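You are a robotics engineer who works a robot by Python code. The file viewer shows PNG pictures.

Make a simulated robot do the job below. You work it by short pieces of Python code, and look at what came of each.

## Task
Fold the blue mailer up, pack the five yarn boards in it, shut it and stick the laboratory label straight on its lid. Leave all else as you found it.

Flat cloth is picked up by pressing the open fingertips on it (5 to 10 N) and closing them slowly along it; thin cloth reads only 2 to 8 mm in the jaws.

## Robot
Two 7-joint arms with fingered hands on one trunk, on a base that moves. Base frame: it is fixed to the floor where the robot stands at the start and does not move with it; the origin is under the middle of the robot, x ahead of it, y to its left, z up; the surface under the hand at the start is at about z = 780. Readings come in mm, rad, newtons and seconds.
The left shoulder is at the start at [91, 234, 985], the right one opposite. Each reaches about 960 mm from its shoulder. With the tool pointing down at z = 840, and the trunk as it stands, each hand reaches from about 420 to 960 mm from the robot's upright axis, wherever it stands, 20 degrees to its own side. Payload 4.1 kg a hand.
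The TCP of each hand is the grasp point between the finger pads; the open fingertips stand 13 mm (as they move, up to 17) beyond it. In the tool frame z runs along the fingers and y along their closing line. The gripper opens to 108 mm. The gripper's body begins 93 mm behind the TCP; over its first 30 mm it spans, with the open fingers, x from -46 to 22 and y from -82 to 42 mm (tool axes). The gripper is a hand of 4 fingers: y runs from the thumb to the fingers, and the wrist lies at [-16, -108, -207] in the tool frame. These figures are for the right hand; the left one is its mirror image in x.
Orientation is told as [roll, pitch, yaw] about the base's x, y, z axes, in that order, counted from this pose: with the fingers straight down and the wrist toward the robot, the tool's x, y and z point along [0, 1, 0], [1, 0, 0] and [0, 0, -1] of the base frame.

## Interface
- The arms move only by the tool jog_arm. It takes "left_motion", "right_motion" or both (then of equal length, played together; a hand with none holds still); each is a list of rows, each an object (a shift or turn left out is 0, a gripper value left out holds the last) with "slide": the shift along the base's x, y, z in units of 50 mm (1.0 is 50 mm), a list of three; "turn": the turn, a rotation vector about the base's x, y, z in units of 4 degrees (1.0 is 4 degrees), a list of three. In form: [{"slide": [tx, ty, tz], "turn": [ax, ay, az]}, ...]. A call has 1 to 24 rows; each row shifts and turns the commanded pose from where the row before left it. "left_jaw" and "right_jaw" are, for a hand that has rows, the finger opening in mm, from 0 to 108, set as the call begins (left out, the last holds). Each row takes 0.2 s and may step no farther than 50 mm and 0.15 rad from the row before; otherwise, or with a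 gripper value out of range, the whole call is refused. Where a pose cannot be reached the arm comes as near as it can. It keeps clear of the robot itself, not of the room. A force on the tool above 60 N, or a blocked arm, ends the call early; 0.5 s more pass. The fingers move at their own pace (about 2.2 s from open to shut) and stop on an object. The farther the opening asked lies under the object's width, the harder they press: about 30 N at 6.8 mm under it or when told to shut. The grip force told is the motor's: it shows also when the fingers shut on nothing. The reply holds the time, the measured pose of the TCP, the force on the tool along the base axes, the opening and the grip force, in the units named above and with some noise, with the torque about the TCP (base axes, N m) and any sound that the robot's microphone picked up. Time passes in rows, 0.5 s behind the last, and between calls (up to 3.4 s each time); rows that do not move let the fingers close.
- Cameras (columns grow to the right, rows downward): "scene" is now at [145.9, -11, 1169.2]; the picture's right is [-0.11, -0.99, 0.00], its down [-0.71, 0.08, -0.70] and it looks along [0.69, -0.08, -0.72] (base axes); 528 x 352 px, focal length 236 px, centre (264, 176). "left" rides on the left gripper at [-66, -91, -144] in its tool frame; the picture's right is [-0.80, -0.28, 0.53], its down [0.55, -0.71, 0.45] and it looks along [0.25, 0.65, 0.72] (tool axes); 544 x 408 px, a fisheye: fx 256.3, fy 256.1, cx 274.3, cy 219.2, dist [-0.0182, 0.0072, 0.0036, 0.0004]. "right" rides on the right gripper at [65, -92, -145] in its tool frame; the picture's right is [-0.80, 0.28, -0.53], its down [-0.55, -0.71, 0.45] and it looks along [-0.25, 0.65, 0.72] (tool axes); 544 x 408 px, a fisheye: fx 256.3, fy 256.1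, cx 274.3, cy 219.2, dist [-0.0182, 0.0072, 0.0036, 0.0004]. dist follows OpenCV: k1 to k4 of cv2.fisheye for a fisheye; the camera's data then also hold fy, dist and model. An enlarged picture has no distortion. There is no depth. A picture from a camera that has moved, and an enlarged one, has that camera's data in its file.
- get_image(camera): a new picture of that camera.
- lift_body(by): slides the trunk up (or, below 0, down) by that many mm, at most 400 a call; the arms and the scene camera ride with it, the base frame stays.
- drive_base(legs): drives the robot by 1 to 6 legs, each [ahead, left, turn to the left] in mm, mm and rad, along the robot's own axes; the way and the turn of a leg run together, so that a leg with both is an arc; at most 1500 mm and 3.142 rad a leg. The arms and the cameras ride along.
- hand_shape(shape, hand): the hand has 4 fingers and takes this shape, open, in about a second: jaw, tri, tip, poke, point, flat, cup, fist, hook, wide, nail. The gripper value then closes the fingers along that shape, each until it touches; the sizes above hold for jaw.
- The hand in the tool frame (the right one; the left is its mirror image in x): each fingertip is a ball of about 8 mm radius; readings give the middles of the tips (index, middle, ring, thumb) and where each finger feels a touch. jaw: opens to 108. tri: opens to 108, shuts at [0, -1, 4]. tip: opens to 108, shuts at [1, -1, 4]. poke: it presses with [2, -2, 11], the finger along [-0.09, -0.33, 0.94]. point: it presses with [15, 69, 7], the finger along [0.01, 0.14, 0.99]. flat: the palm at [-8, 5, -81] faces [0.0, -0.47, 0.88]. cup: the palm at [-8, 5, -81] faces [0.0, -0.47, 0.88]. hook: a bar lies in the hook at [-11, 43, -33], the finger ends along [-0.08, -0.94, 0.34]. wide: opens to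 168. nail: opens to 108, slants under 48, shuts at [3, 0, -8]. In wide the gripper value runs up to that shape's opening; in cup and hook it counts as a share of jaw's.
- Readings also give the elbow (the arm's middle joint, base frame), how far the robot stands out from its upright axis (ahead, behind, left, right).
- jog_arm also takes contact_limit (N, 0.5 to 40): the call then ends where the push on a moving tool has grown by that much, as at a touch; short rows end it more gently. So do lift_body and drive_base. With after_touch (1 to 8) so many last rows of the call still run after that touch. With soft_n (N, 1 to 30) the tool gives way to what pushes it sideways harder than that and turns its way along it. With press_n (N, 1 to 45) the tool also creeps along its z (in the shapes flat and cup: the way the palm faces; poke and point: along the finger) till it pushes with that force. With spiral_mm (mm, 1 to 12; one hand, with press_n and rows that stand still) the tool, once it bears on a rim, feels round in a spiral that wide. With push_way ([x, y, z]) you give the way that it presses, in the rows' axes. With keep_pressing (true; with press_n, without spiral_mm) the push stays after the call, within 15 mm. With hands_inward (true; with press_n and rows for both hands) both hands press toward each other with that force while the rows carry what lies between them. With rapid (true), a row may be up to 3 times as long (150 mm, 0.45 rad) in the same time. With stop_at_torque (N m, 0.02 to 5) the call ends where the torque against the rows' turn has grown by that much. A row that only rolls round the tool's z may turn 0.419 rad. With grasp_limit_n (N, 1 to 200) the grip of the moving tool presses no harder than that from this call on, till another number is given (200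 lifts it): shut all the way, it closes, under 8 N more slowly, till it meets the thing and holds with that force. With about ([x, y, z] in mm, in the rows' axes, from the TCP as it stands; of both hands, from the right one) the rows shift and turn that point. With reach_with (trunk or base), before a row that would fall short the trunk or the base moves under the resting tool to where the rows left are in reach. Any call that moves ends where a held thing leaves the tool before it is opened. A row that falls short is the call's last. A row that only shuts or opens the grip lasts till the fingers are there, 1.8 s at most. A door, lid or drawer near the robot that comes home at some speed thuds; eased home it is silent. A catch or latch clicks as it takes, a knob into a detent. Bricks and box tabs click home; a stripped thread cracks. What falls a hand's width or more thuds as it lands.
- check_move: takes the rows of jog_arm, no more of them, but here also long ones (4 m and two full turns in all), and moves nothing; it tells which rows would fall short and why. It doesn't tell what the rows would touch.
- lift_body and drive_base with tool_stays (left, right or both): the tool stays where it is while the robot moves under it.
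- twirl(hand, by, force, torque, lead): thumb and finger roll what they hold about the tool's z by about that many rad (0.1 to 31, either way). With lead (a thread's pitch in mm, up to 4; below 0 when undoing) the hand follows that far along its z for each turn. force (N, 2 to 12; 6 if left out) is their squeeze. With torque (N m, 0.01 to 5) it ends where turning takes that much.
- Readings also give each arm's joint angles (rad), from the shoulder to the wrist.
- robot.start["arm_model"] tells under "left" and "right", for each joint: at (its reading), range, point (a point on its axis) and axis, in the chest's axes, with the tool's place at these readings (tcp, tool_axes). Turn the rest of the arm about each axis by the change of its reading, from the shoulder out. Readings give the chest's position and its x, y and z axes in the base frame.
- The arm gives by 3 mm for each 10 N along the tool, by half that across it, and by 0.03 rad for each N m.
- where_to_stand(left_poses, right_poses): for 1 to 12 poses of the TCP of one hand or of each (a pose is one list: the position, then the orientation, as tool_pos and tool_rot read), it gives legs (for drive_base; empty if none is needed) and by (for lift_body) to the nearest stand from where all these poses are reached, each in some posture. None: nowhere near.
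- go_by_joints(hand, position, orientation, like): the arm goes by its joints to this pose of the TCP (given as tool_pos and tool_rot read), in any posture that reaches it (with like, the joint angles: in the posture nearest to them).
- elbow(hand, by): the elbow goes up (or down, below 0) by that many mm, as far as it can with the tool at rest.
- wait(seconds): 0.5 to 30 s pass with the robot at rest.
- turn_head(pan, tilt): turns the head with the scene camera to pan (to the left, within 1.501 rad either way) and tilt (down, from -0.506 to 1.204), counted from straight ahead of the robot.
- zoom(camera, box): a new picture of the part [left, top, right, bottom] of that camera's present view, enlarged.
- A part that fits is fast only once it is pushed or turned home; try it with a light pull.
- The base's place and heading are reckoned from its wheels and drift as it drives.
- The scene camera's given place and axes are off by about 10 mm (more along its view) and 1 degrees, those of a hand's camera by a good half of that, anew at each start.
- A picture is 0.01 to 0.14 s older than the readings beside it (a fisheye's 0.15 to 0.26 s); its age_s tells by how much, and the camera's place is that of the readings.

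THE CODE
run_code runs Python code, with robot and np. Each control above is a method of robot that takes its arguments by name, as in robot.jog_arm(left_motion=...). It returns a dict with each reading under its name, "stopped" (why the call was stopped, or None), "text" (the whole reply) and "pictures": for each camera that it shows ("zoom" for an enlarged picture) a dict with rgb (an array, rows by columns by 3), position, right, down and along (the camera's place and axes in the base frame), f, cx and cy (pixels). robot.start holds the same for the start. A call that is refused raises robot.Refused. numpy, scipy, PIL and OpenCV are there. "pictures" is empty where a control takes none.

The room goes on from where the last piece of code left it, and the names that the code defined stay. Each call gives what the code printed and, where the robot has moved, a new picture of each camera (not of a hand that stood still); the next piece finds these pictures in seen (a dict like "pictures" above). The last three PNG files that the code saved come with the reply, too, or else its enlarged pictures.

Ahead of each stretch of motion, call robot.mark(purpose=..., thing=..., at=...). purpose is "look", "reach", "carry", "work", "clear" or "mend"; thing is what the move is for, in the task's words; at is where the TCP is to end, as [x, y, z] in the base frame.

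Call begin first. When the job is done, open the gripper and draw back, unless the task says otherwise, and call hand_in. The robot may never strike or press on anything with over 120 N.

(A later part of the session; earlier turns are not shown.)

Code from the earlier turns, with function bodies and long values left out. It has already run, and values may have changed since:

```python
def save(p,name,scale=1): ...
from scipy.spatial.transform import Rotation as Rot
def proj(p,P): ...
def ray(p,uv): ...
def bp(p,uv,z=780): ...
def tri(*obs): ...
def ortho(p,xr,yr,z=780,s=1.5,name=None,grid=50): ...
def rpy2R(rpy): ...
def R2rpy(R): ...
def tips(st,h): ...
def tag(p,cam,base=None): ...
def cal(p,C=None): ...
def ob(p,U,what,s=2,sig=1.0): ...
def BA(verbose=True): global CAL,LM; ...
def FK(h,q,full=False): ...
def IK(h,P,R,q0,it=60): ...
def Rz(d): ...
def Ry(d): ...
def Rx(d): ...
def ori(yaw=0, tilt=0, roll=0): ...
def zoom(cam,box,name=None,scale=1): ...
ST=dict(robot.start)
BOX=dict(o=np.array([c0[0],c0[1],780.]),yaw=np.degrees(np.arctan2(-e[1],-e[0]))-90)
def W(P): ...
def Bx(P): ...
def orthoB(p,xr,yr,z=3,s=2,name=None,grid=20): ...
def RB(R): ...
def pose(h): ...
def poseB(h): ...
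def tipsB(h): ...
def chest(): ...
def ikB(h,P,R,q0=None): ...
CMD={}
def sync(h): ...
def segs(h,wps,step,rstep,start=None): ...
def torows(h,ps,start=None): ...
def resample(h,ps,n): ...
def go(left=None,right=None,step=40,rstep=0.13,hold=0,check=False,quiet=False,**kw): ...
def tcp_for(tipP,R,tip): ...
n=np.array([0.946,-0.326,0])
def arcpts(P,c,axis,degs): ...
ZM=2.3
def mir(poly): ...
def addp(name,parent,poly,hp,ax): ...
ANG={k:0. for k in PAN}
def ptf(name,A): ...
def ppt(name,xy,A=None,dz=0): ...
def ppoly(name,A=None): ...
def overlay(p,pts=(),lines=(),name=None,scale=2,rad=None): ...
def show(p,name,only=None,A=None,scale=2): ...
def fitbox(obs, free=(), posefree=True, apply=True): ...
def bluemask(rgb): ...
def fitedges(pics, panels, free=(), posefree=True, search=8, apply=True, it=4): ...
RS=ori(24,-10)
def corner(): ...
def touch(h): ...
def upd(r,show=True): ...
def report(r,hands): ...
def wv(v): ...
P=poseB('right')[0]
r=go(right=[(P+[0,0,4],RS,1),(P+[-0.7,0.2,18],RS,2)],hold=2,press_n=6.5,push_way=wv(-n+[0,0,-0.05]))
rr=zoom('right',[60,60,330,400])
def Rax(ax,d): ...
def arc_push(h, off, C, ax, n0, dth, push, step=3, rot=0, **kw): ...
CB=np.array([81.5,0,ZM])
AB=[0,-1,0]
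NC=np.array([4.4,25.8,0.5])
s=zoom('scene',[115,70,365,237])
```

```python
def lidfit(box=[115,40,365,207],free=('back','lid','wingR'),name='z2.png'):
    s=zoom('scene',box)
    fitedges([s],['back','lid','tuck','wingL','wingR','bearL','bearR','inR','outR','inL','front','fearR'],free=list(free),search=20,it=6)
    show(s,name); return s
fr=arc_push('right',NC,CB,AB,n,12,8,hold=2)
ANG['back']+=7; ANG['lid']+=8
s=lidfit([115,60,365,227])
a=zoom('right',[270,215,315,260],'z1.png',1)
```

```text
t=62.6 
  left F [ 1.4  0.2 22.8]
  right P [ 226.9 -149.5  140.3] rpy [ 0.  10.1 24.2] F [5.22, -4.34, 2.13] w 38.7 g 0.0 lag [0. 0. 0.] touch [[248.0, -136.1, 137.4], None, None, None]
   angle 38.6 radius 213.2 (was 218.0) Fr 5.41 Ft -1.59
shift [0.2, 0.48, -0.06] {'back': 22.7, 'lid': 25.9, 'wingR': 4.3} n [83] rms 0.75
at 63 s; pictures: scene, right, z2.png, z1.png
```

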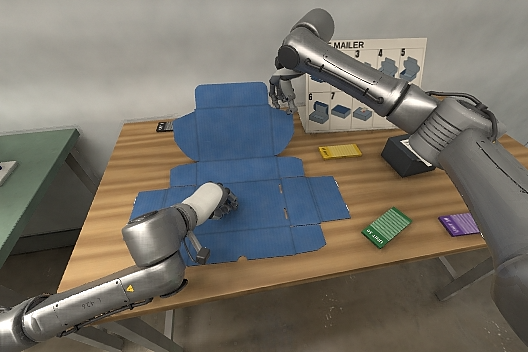

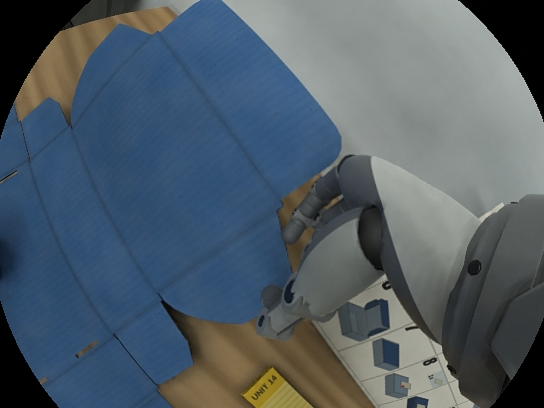

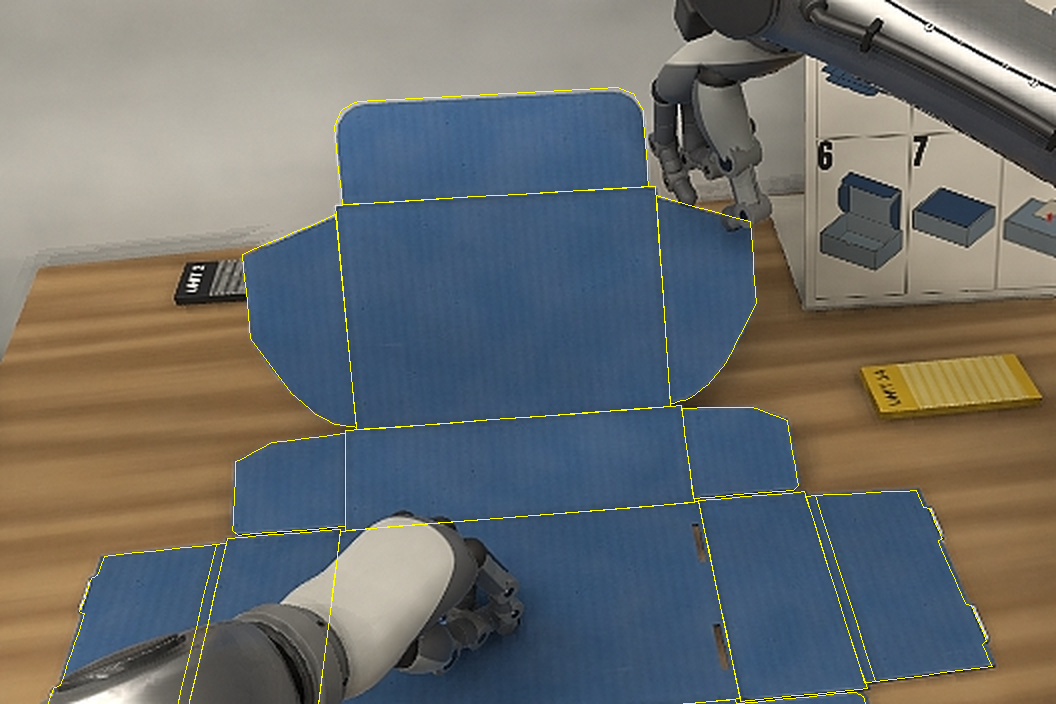

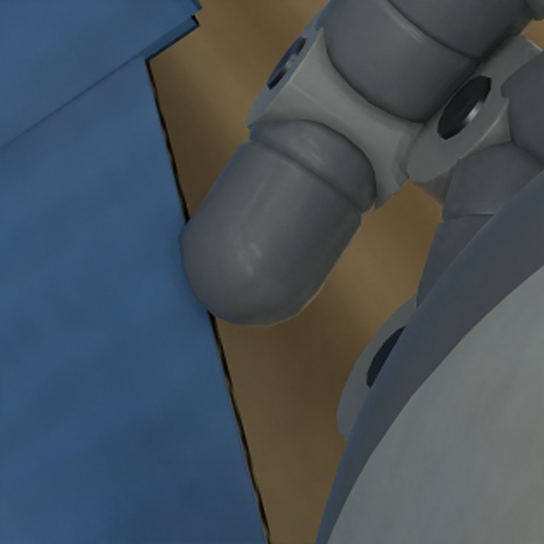

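```python
fr=arc_push('right',NC,CB,AB,n,10,7,hold=2)
ANG['back']+=3; ANG['lid']+=10
s=lidfit([115,50,365,217])
```

```text
t=66.2 
  left F [ 1.7  0.6 22.3]
  right P [ 199.  -148.2  163. ] rpy [ 0.2 10.3 24.4] F [3.16, -4.17, 1.11] w 40.5 g 0.1 lag [0. 0. 0.] touch [[222.0, -133.5, 159.5], None, None, None]
   angle 48.3 radius 208.4 (was 213.1) Fr 2.93 Ft -1.62
shift [0.24, 0.11, 0.07] {'back': 23.7, 'lid': 39.3, 'wingR': 12.7} n [76] rms 0.78
at 66 s; pictures: scene, right, z2.png
```

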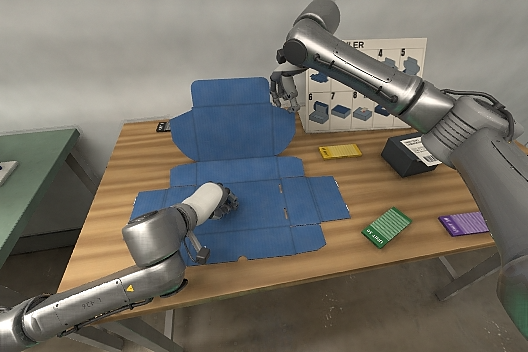

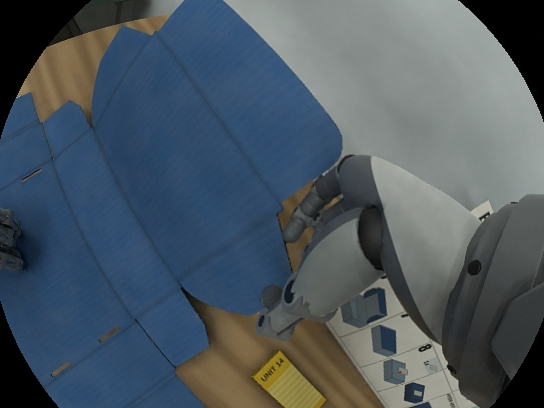

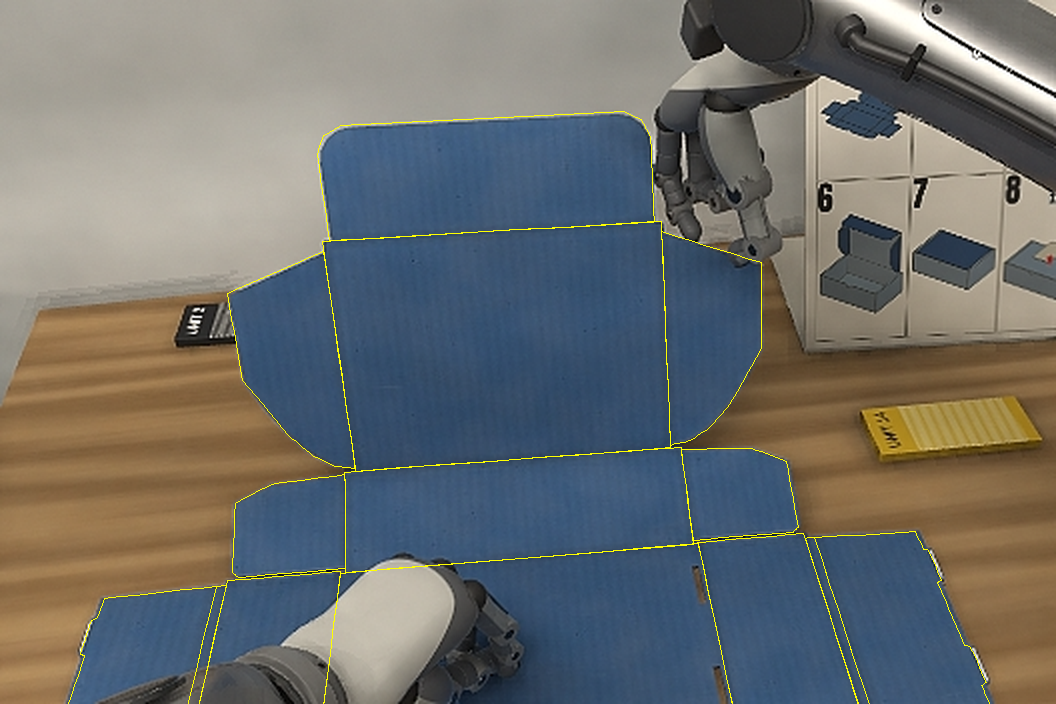

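```python
sync('right'); P,R=poseB('right'); c=P+R@NC
Rw,tw=ptf('wingR',ANG); loc=Rw.T@(c-tw); print('contact on wing',loc)
w=[]
for u in np.linspace(0.1,1,10):
    A=dict(ANG); A['back']=ANG['back']-17*u; A['lid']=ANG['lid']-17*u; A['wingR']=ANG['wingR']*(1-u)
    Rw,tw=ptf('wingR',A); w.append((Rw@(loc+n*(1*u+12*max(0,u-0.7)/0.3))+tw-R@NC,R))
r=go(right=w,hold=2)
ANG['back']-=15; ANG['lid']-=15; ANG['wingR']=0
s=lidfit([115,70,365,237])
```

```text
contact on wing [ 300.2 -132.7   -6. ]
t=69.8 
  left F [ 1.8 -0.5 24. ]
  right P [ 274.6 -150.2   82.4] rpy [ 0.2 10.4 24.6] F [0.03, 0.04, -0.04] w 39.0 g 0.1 lag [ 0.8 -1.1  1.5] touch None
shift [-0.37, -0.25, 0.01] {'back': 5.4, 'lid': 12.4, 'wingR': -0.5} n [100] rms 0.75
at 70 s; pictures: scene, right, z2.png
```

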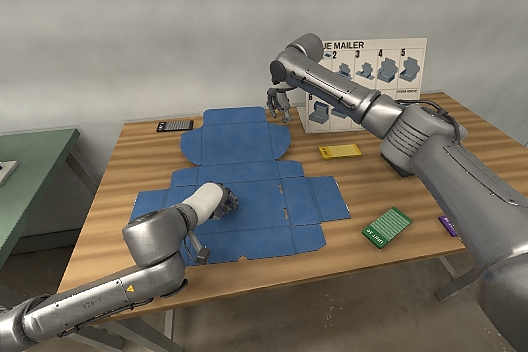

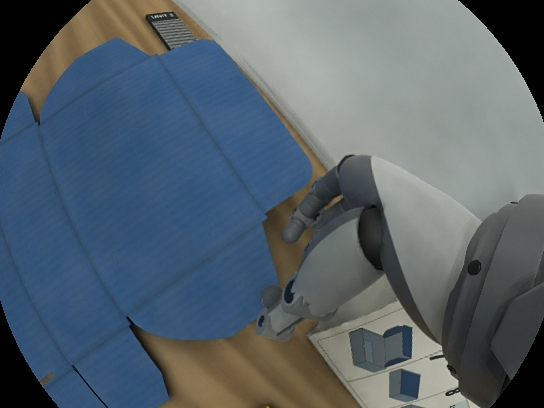

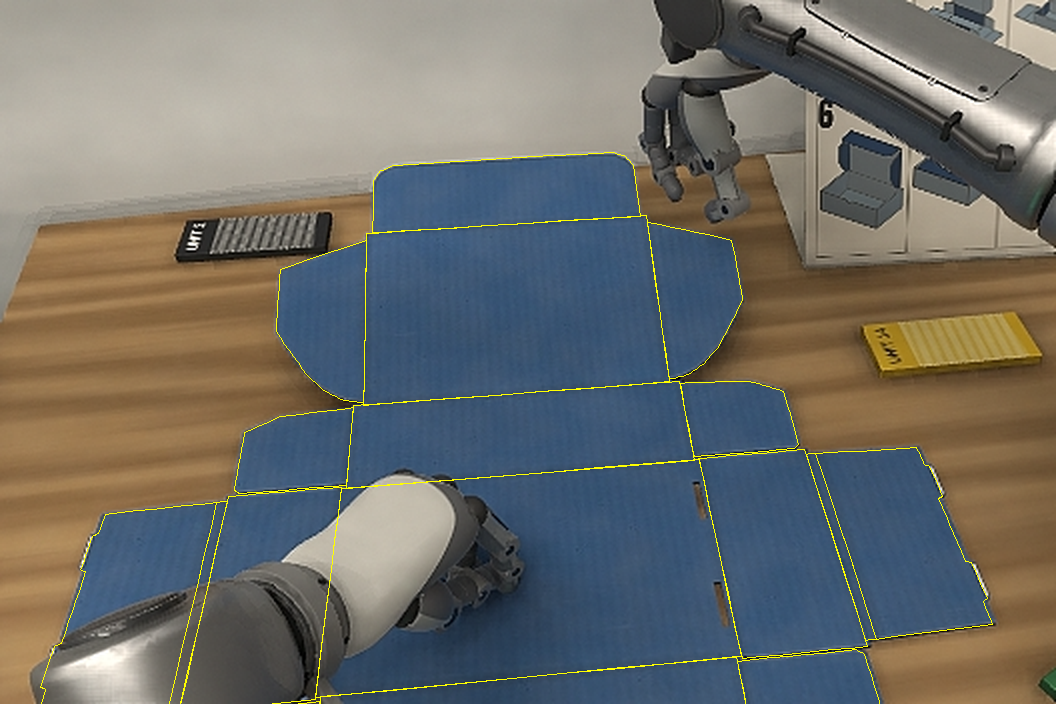

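```python
def wingpt(x,y,z,A): 
    R,t=ptf('wingR',A); return R@np.array([x,y,ZM+z])+t
RS=ori(10,-12); IDX=np.array([0.5,28.0,-7.4])
sync('left'); sync('right')
PL,RL=poseB('left'); RH=ori(-35,35)
robot.mark(purpose='reach',thing="blue mailer (under the lid's wing; new hold on the floor)",at=W(tcp_for(wingpt(285,-146,-11,ANG),RS,IDX)).tolist())
print(ikB('left',(-55,25,12),RH)[1])
r=go(left=[(PL+[0,0,14],RL,7),((-55,25,22),RH,9),((-55,25,15),RH,3)],
     right=[(tcp_for(wingpt(317,-147,10,ANG),RS,IDX),RS,8),(tcp_for(wingpt(315,-146,-13,ANG),RS,IDX),RS,7),(tcp_for(wingpt(286,-146,-12,ANG),RS,IDX),RS,6)])
robot.mark(purpose='work',thing='blue mailer (hold its floor down)',at=W((-55,25,10)).tolist())
r=go(left=[(poseB('left')[0],None)],hold=8,press_n=22,push_way=[0,0,-1],keep_pressing=True)
print(tipsB('left'),Bx(ST['left_elbow']))
a=zoom('right',[235,200,345,350],'z1.png',1)
s=lidfit([115,70,365,237])
```

```text
err 0/0 margin 0.22(j4) elbow [-351.  452.   33.] wrist [-216.  157.  120.]
t=72.7 
  left P [-55.   27.4  12.9] rpy [  0.3 -35.1 -34.9] F [-0.09, 5.59, 18.7] w 0.1 g 5.7 lag [ 0.  -2.4  2.1] touch [None, [-51.0, 31.6, 4.2], None, None]
  right P [ 254.9 -149.7   35.2] rpy [-0.1 12.2 10. ] F [0.71, -0.33, -0.4] w 39.4 g 0.1 lag [ 0.  -1.7  0.2] touch [[296.1, -138.3, 51.1], None, None, None]
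t=74.7 
  left P [-56.2  29.   11.6] rpy [  0.2 -35.5 -35. ] F [-2.67, 0.65, 22.1] w 0.1 g 5.2 lag [0. 0. 0.] touch [None, [-49.5, 34.2, 3.5], None, None]
  right F [ 0.6  0.  -0.1]
[[-52.1  11.8  13.5]
 [-50.9  37.3  10.6]
 [-41.   50.9  11.5]
 [-54.5  22.4  16. ]] [-365.8  446.8   20.7]
shift [0.08, 0.25, -0.0] {'back': 6.2, 'lid': 11.9, 'wingR': -2.8} n [96] rms 0.80
at 75 s; pictures: scene, right, left, z1.png, z2.png
```

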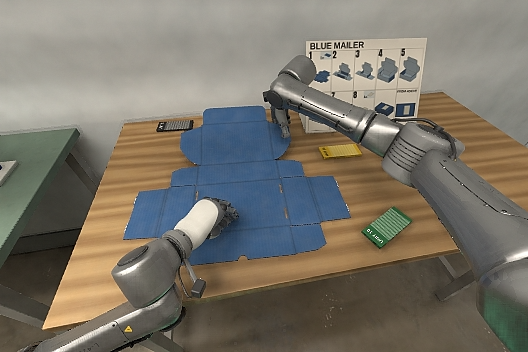

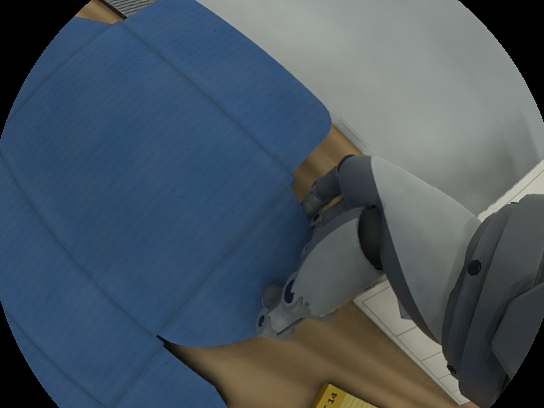

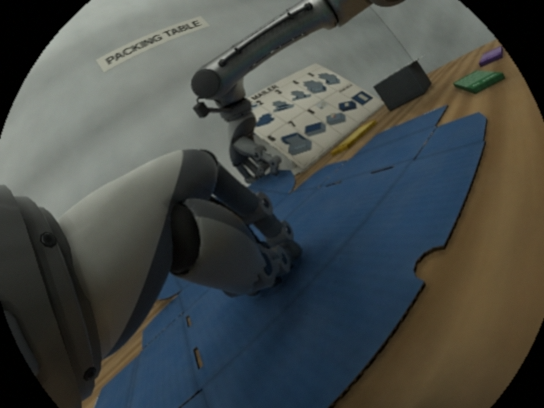

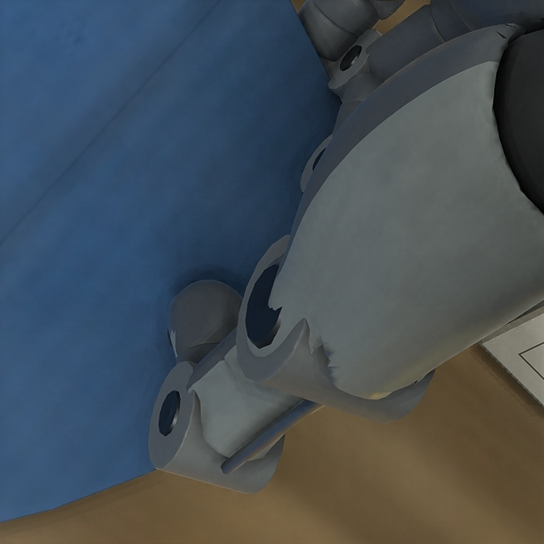

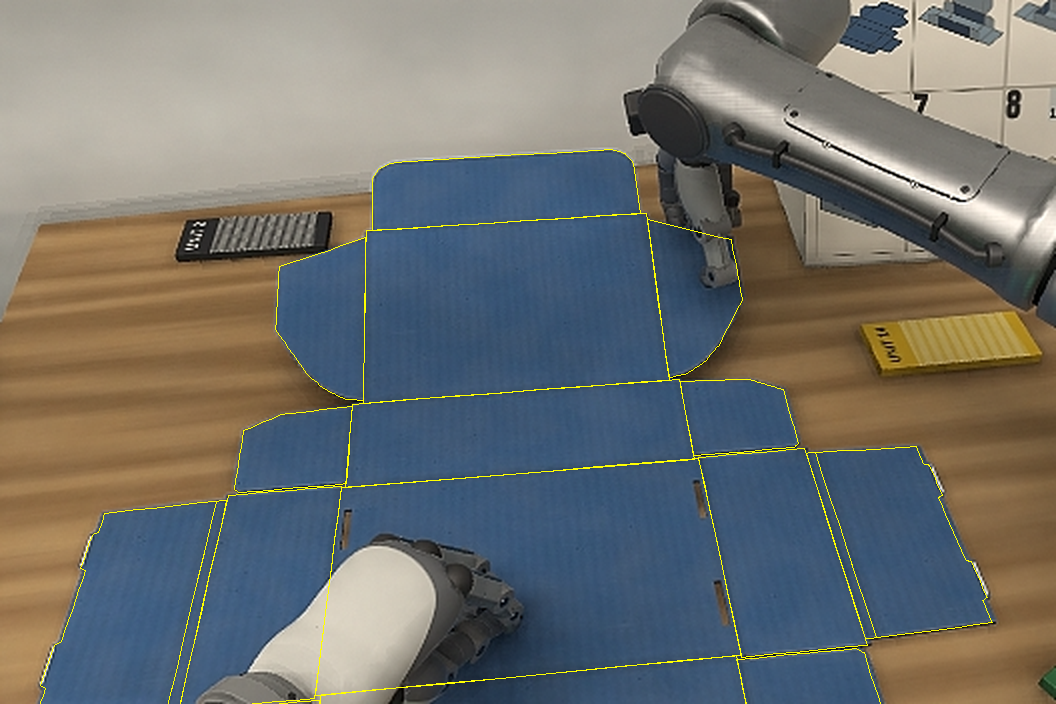

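```python
def sync(h):
    P,R=pose(h); F=np.array(ST.get(h+'_mean force',ST[h+'_ft_force']),float)
    if np.linalg.norm(F)<1.5: F=F*0
    z=R[:,2]; CMD[h]=(P-0.15*F-0.15*(F@z)*z,R)
def cmdB(h): return Bx(CMD[h][0]),Rz(-BOX['yaw'])@CMD[h][1]
sync('right'); sync('left')
def lidpath(b0,b1,lidf,N):
    w=[]
    for b in np.linspace(b0,b1,N+1)[1:]:
        A=dict(ANG); A['back']=b; A['lid']=lidf(b); A['wingR']=0
        w.append((tcp_for(wingpt(284,-146,np.interp(b,[6,30],[-12,-9]),A),RS,IDX),RS))
    return w
lf=lambda b:np.interp(b,[6,22],[12,21])
w=lidpath(6,80,lf,20)
robot.mark(purpose='work',thing='blue mailer (fold the back wall up)',at=W(w[-1][0]).tolist())
go(right=w+lidpath(80,115,lf,4),check=True)
r=go(right=w,hold=2)
ANG['back']=80; ANG['lid']=21
s=lidfit([90,20,390,220])
a=zoom('right',[235,200,345,350],'z1.png',1)
```

```text
24 rows: every row is in reach
right fingertips at the last pose, as now bent (base frame): [[506.0, 99.0, 946.0], [482.0, 94.0, 995.0], [475.0, 78.0, 1005.0], [453.0, 111.0, 959.0]]
t=79.2 
  left F [-2.3  1.1 22.4]
  right P [  50.6 -150.4  201.1] rpy [ 0.1 11.8  9.9] F [0.33, -0.76, 0.17] w 39.0 g 0.0 lag [ 0.6 -1.1  0.5] touch [[72.0, -143.9, 199.8], None, None, None]
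shift [0.48, -0.7, -0.03] {'back': 72.3, 'lid': 32.1, 'wingR': 4.8} n [76] rms 0.61
at 79 s; pictures: scene, right, z2.png, z1.png
```

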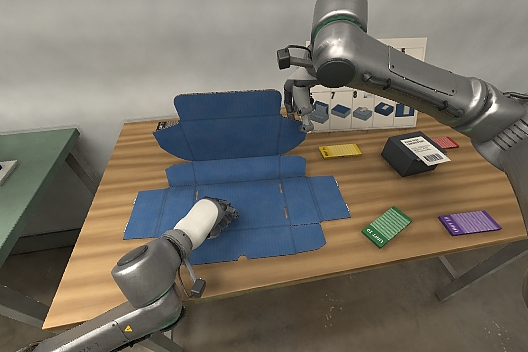

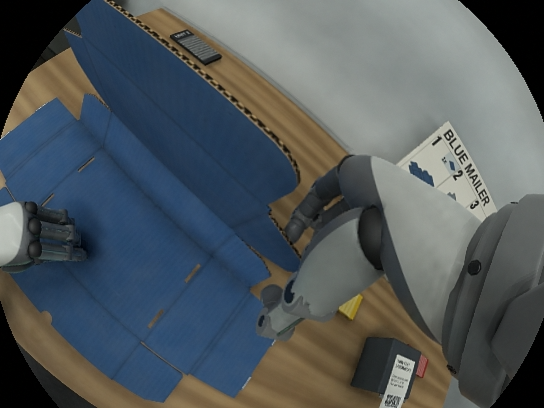

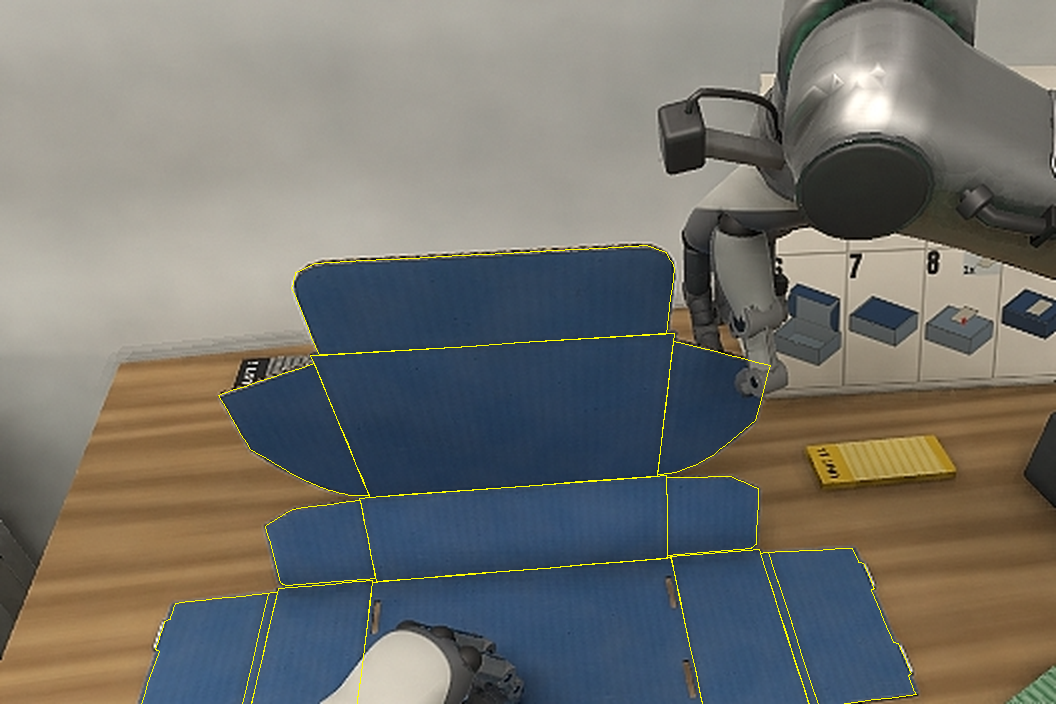

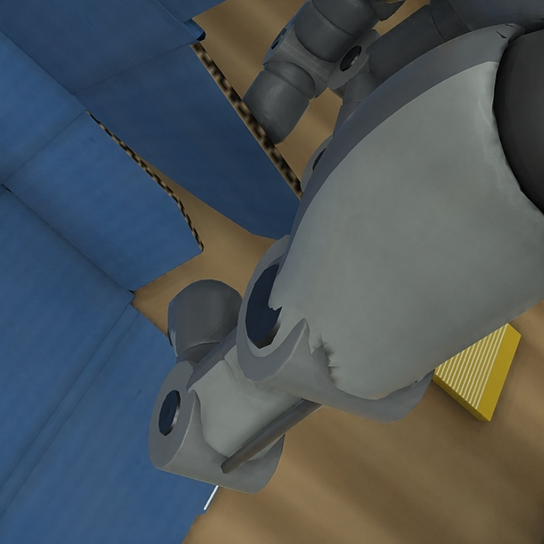

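```python
w=lidpath(73,92,lambda b:32,5)
r=go(right=w,hold=3)
ANG['back']=92
s=lidfit([90,40,390,240],name='z1.png')
w=lidpath(92,58,lambda b:np.interp(b,[58,92],[12,32]),9)
r=go(right=w,hold=3)
ANG['back']=68; ANG['lid']=15
s=lidfit([90,20,390,220])
```

```text
t=81.1 
  left F [-2.6  1.2 22.7]
  right P [ -12.1 -152.2  186.9] rpy [ 0.1 11.8 10. ] F [1.06, -0.13, 0.75] w 40.2 g 0.1 lag [-0.5  0.7 -0.1] touch [[12.5, -143.2, 180.2], None, None, None]
shift [-0.4, 0.17, 0.05] {'back': 134.3, 'lid': -24.4, 'wingR': -32.1} n [79] rms 0.94
t=83.6 
  left F [-2.7  1.  22.9]
  right P [ 144.9 -151.9  181. ] rpy [ 0.1 11.9  9.9] F [1.09, -0.13, 0.0] w 40.1 g 0.1 lag [0.3 0.4 0.1] touch [[166.7, -146.0, 186.2], None, None, None]
shift [0.42, -0.03, -0.04] {'back': 55.2, 'lid': 16.9, 'wingR': 2.7} n [69] rms 0.56
at 84 s; pictures: scene, right, z1.png, z2.png
```

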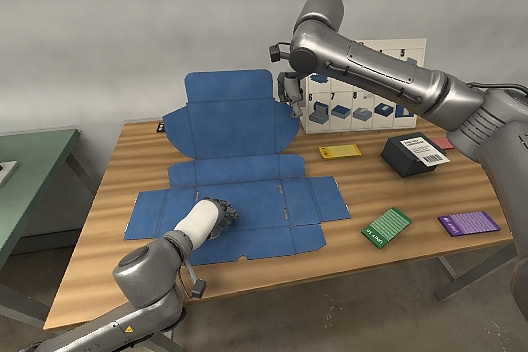

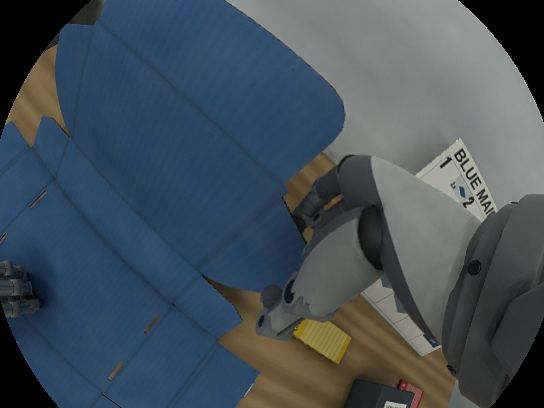

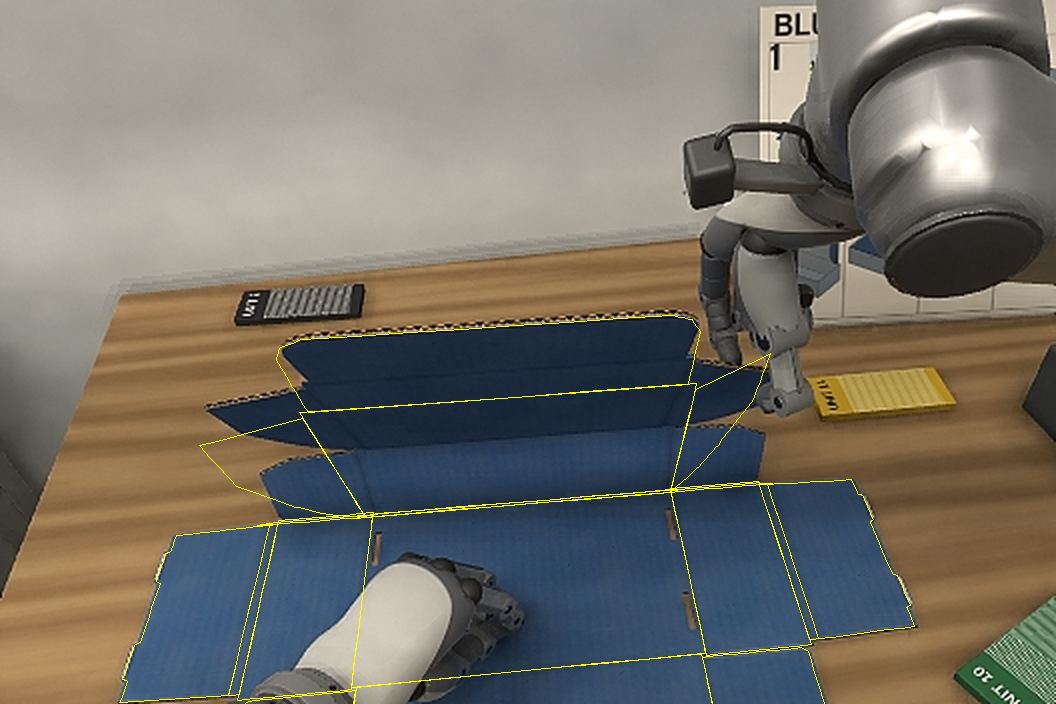

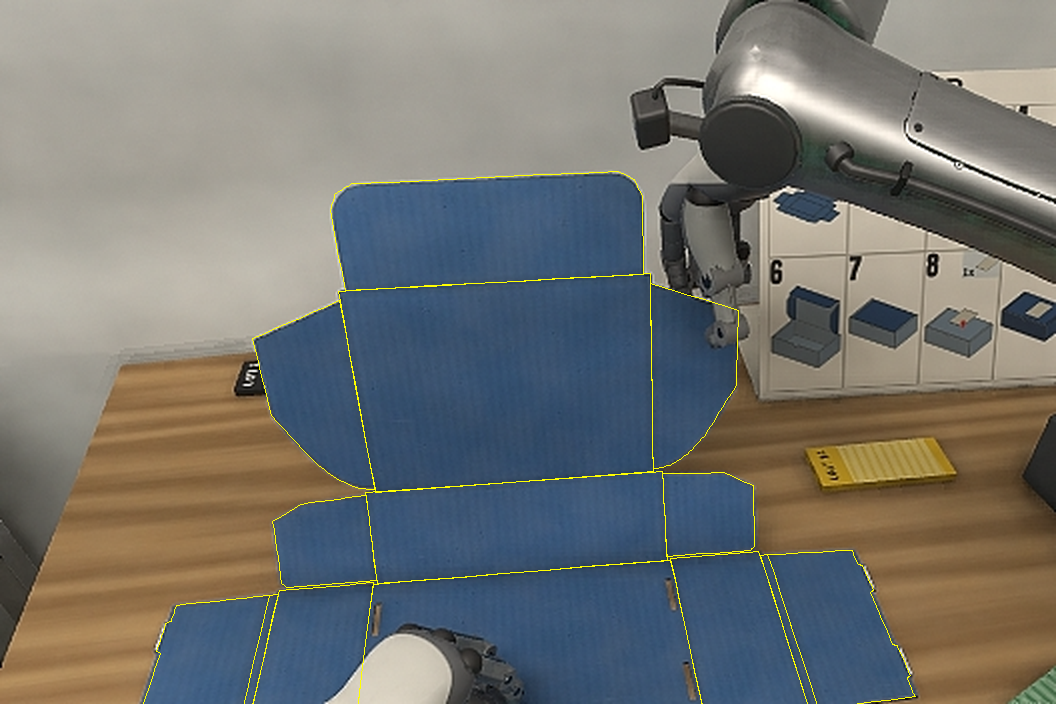

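```python
r=upd(robot.wait(seconds=2),False); report(r,['right']); print(r['right_ft_force'],r['right_ft_torque'])
s=lidfit([90,20,390,220],free=('back','lid','wingR','tuck'))
```

```text
t=85.6 
  left F [-2.7  1.1 22.9]
  right P [ 144.6 -151.7  180.9] rpy [ 0.1 11.8 10. ] F [0.56, -0.14, -0.17] w 38.8 g 0.1 lag [0.3 0.3 0.2] touch [[164.6, -145.8, 184.8], None, None, None]
[0.0, -0.3, -1.1] [-0.02, 0.02, 0.01]
shift [0.08, -0.06, 0.01] {'back': 55.9, 'lid': 16.2, 'wingR': 3.5, 'tuck': 0.0} n [68] rms 0.55
at 86 s; pictures: scene, z2.png
```

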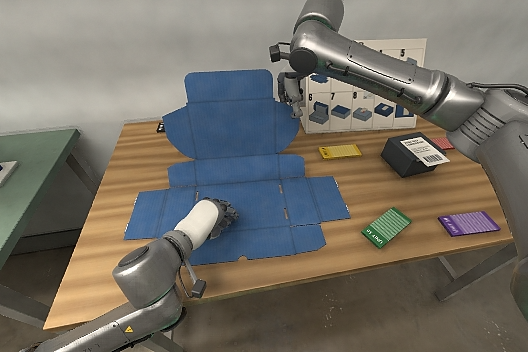

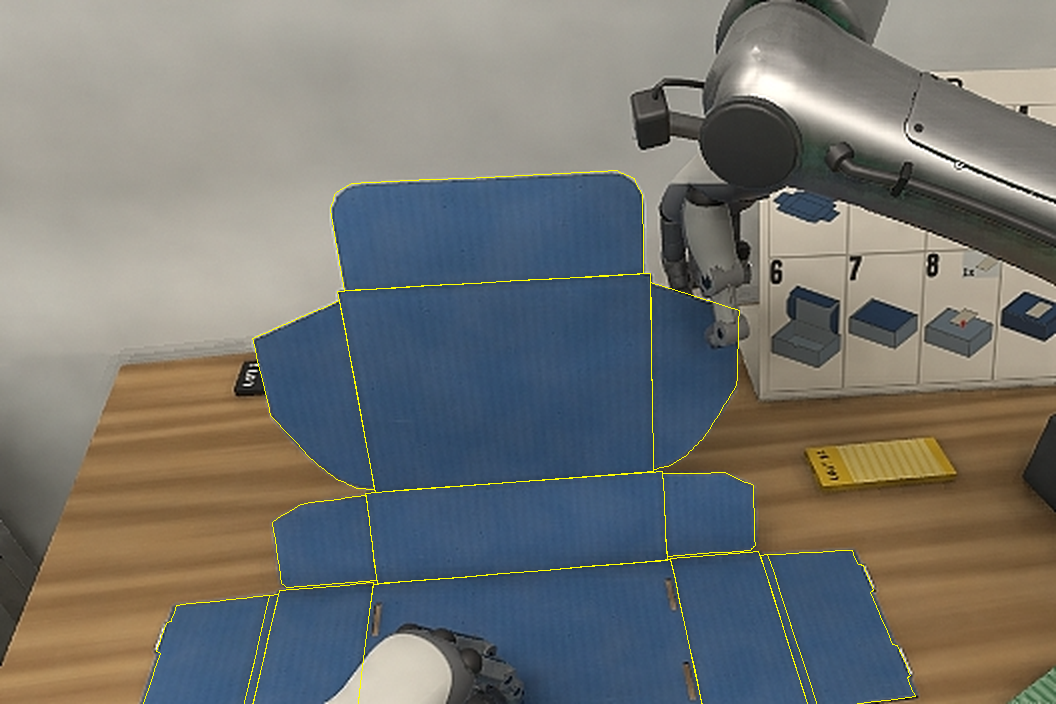

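```python
sync('right')
lf=lambda b:np.interp(b,[56,70,88,100,130],[16,28,37,39,42])
def lidpath(b0,b1,lidf,N,x=283):
    w=[]
    for b in np.linspace(b0,b1,N+1)[1:]:
        A=dict(ANG); A['back']=b; A['lid']=lidf(b); A['wingR']=4
        w.append((tcp_for(wingpt(x,-146,-9,A),RS,IDX),RS))
    return w
w=lidpath(56,101,lf,14)
robot.mark(purpose='work',thing='blue mailer (over-bend the back wall)',at=W(w[-1][0]).tolist())
r=go(right=w,hold=4)
ANG.update(back=101,lid=39,wingR=4)
s=zoom('scene',[110,90,350,250]); show(s,'z1.png')
l=zoom('left',[130,0,450,320]); show(l,'z2.png')
rr=zoom('right',[0,60,300,400]); show(rr,'z3.png')
```

```text
t=89.4 
  left F [-2.3  1.1 22.9]
  right P [ -53.1 -151.6  163.2] rpy [ 0.1 11.8  9.9] F [0.51, -0.33, 0.77] w 40.0 g 0.1 lag [ 0.1 -0.4 -1.8] touch [[-29.0, -143.2, 157.1], None, None, None]
at 89 s; pictures: scene, right, z1.png, z2.png, z3.png
```

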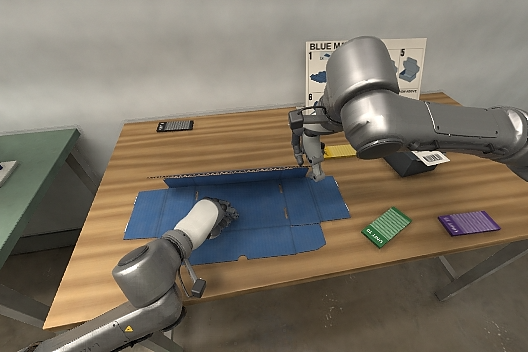

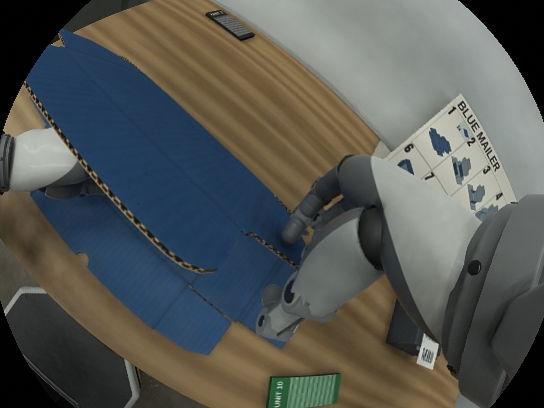

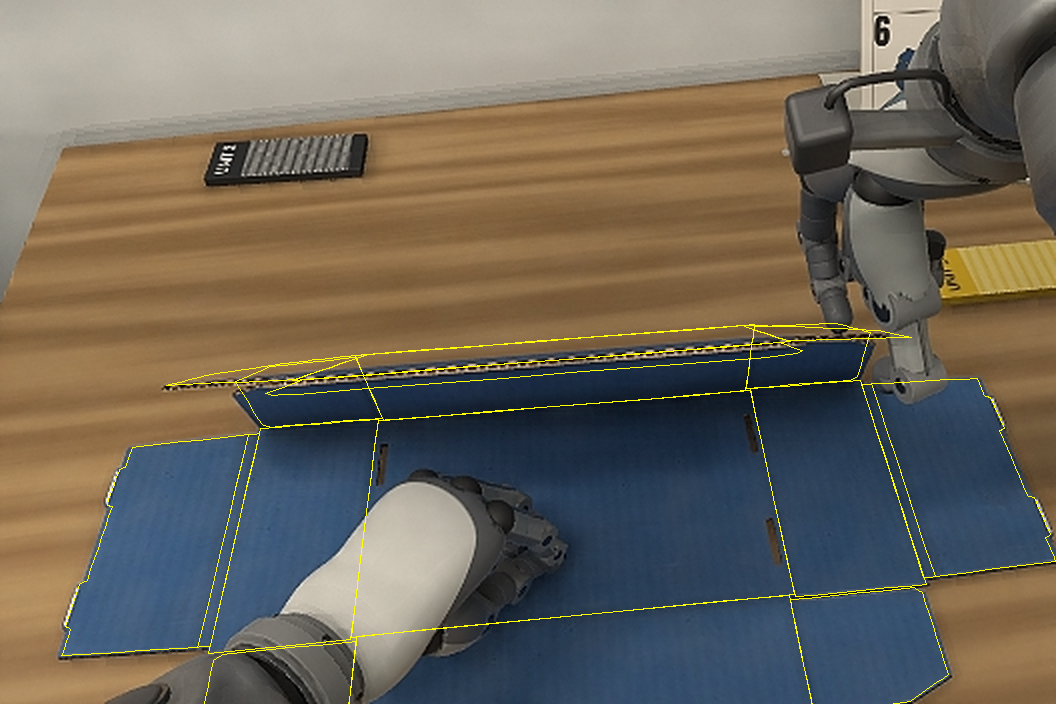

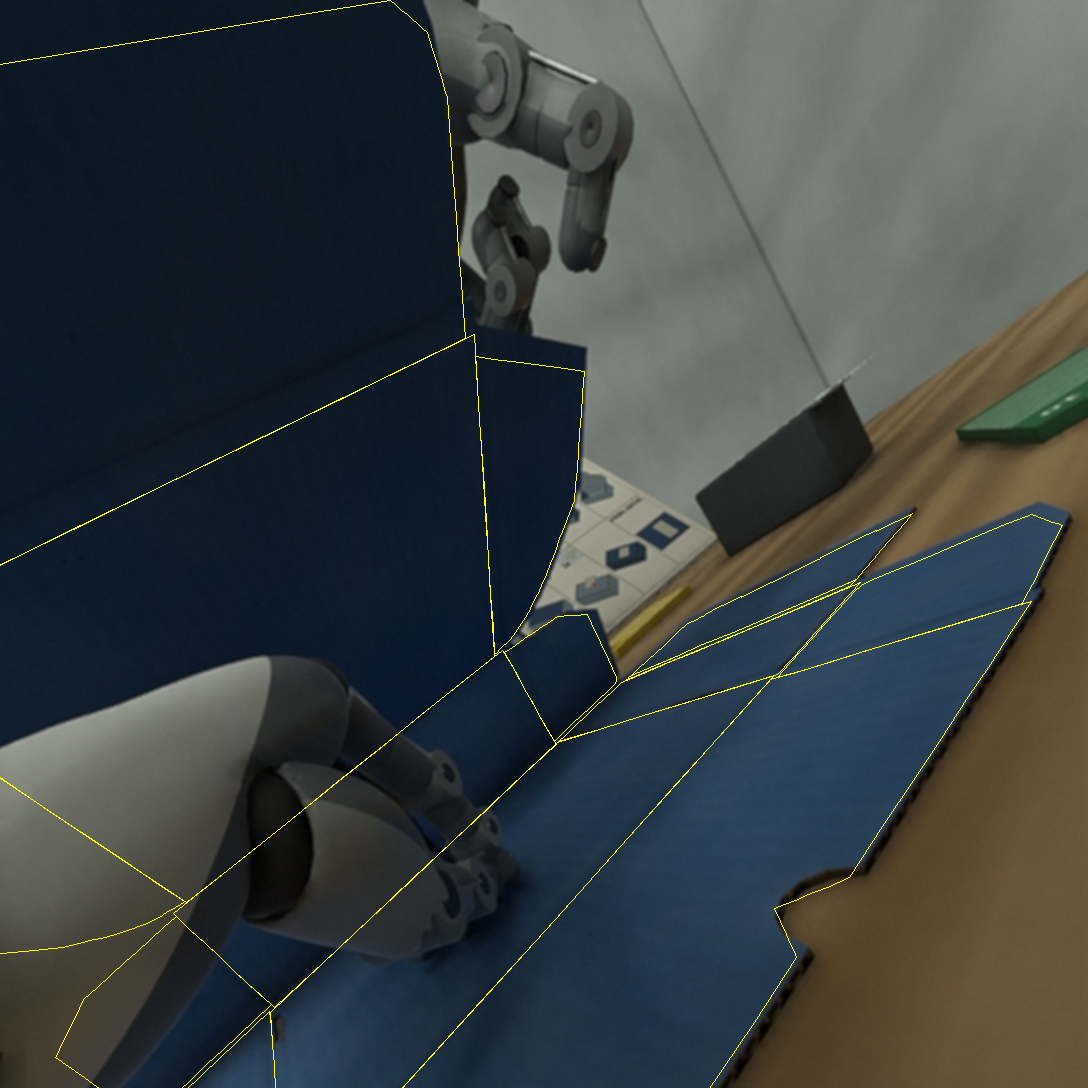

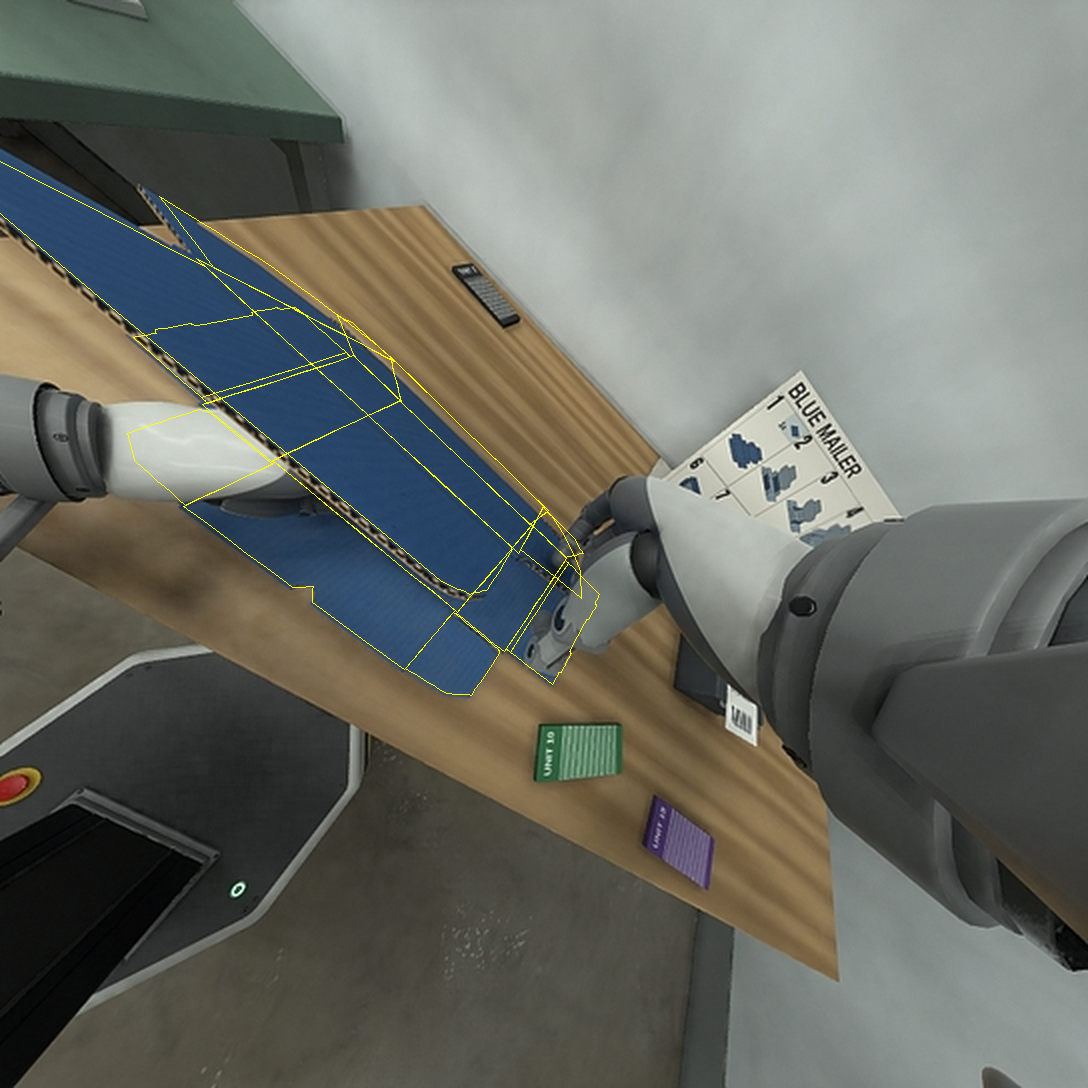

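```python
fitbox([(l,(587,347),'wingR',(287.5,-182)),(l,(478,325),'wingR',(311,-114.5)),(l,(598,610),'bearR',(140,-199)),(s,(233,393),'bearL',(140,199)),(s,(875,343),'bearR',(140,-199)),(s,(163,388),'wingL',(287.5,182))],free=['back','lid','wingR'],posefree=False)
sync('left'); PL,RL=poseB('left')
print(ikB('left',(-70,290,40),ori(-70,30))[1])
robot.mark(purpose='clear',thing='blue mailer (left hand out from under the lid)',at=W((-70,290,40)).tolist())
r=go(left=[(PL+[-2,2,10],RL,8),((-75,150,25),ori(-50,35),30),((-70,290,40),ori(-70,30),30)])
b0,l0=ANG['back'],ANG['lid']
w=lidpath(b0,131,lambda b:l0+(b-b0)*0.08,7)
robot.mark(purpose='work',thing='blue mailer (over-bend the back wall)',at=W(w[-1][0]).tolist())
r=go(right=w,hold=4)
ANG.update(back=131,lid=l0+2)
s=zoom('scene',[100,110,370,290]); 
fitedges([s],['lid','tuck','wingL','wingR','bearL','bearR','back','inR','outR','inL'],free=['back','lid'],search=12,it=6); show(s,'z1.png')
l=zoom('left',[250,100,450,300]); show(l,'z2.png')
```

```text
shift [-0.0, -0.0, -0.0] {'back': 111.3, 'lid': 24.6, 'wingR': 2.5} res [2.2, 4.3, 1.2, 2.0, 1.8, 2.1]
err 0/0 margin 0.56(j4) elbow [-394.  607.  321.] wrist [-122.  481.  165.]
t=93.0 
  left P [-69.4 289.6  35.9] rpy [ -0.7 -29.6 -69.7] F [0.39, -0.59, -0.4] w 0.1 g 28.5 lag [-0.6  0.4  4.1] touch None
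  right F [1.1 0.5 0. ]
t=93.8 right hand out of reach, approached as far as the arm can: row 1 (row 1: joint 4, 6 at its end (1 is at the shoulder); short by 4.0 mm and 0.0 rad)
  left F [ 1.3 -0.1  0.4]
  right P [ -63.3 -151.2  158. ] rpy [ 0.1 12.1 10.3] F [0.95, 0.34, 0.3] w 39.8 g 0.1 lag [-46.4  -0.8 -44.6] touch [[-40.1, -142.5, 151.3], None, None, None]
shift [17.21, -0.9, 2.15] {'back': 127.3, 'lid': 90.2} n [77] rms 1.71
at 94 s; pictures: scene, right, left, z1.png, z2.png
```

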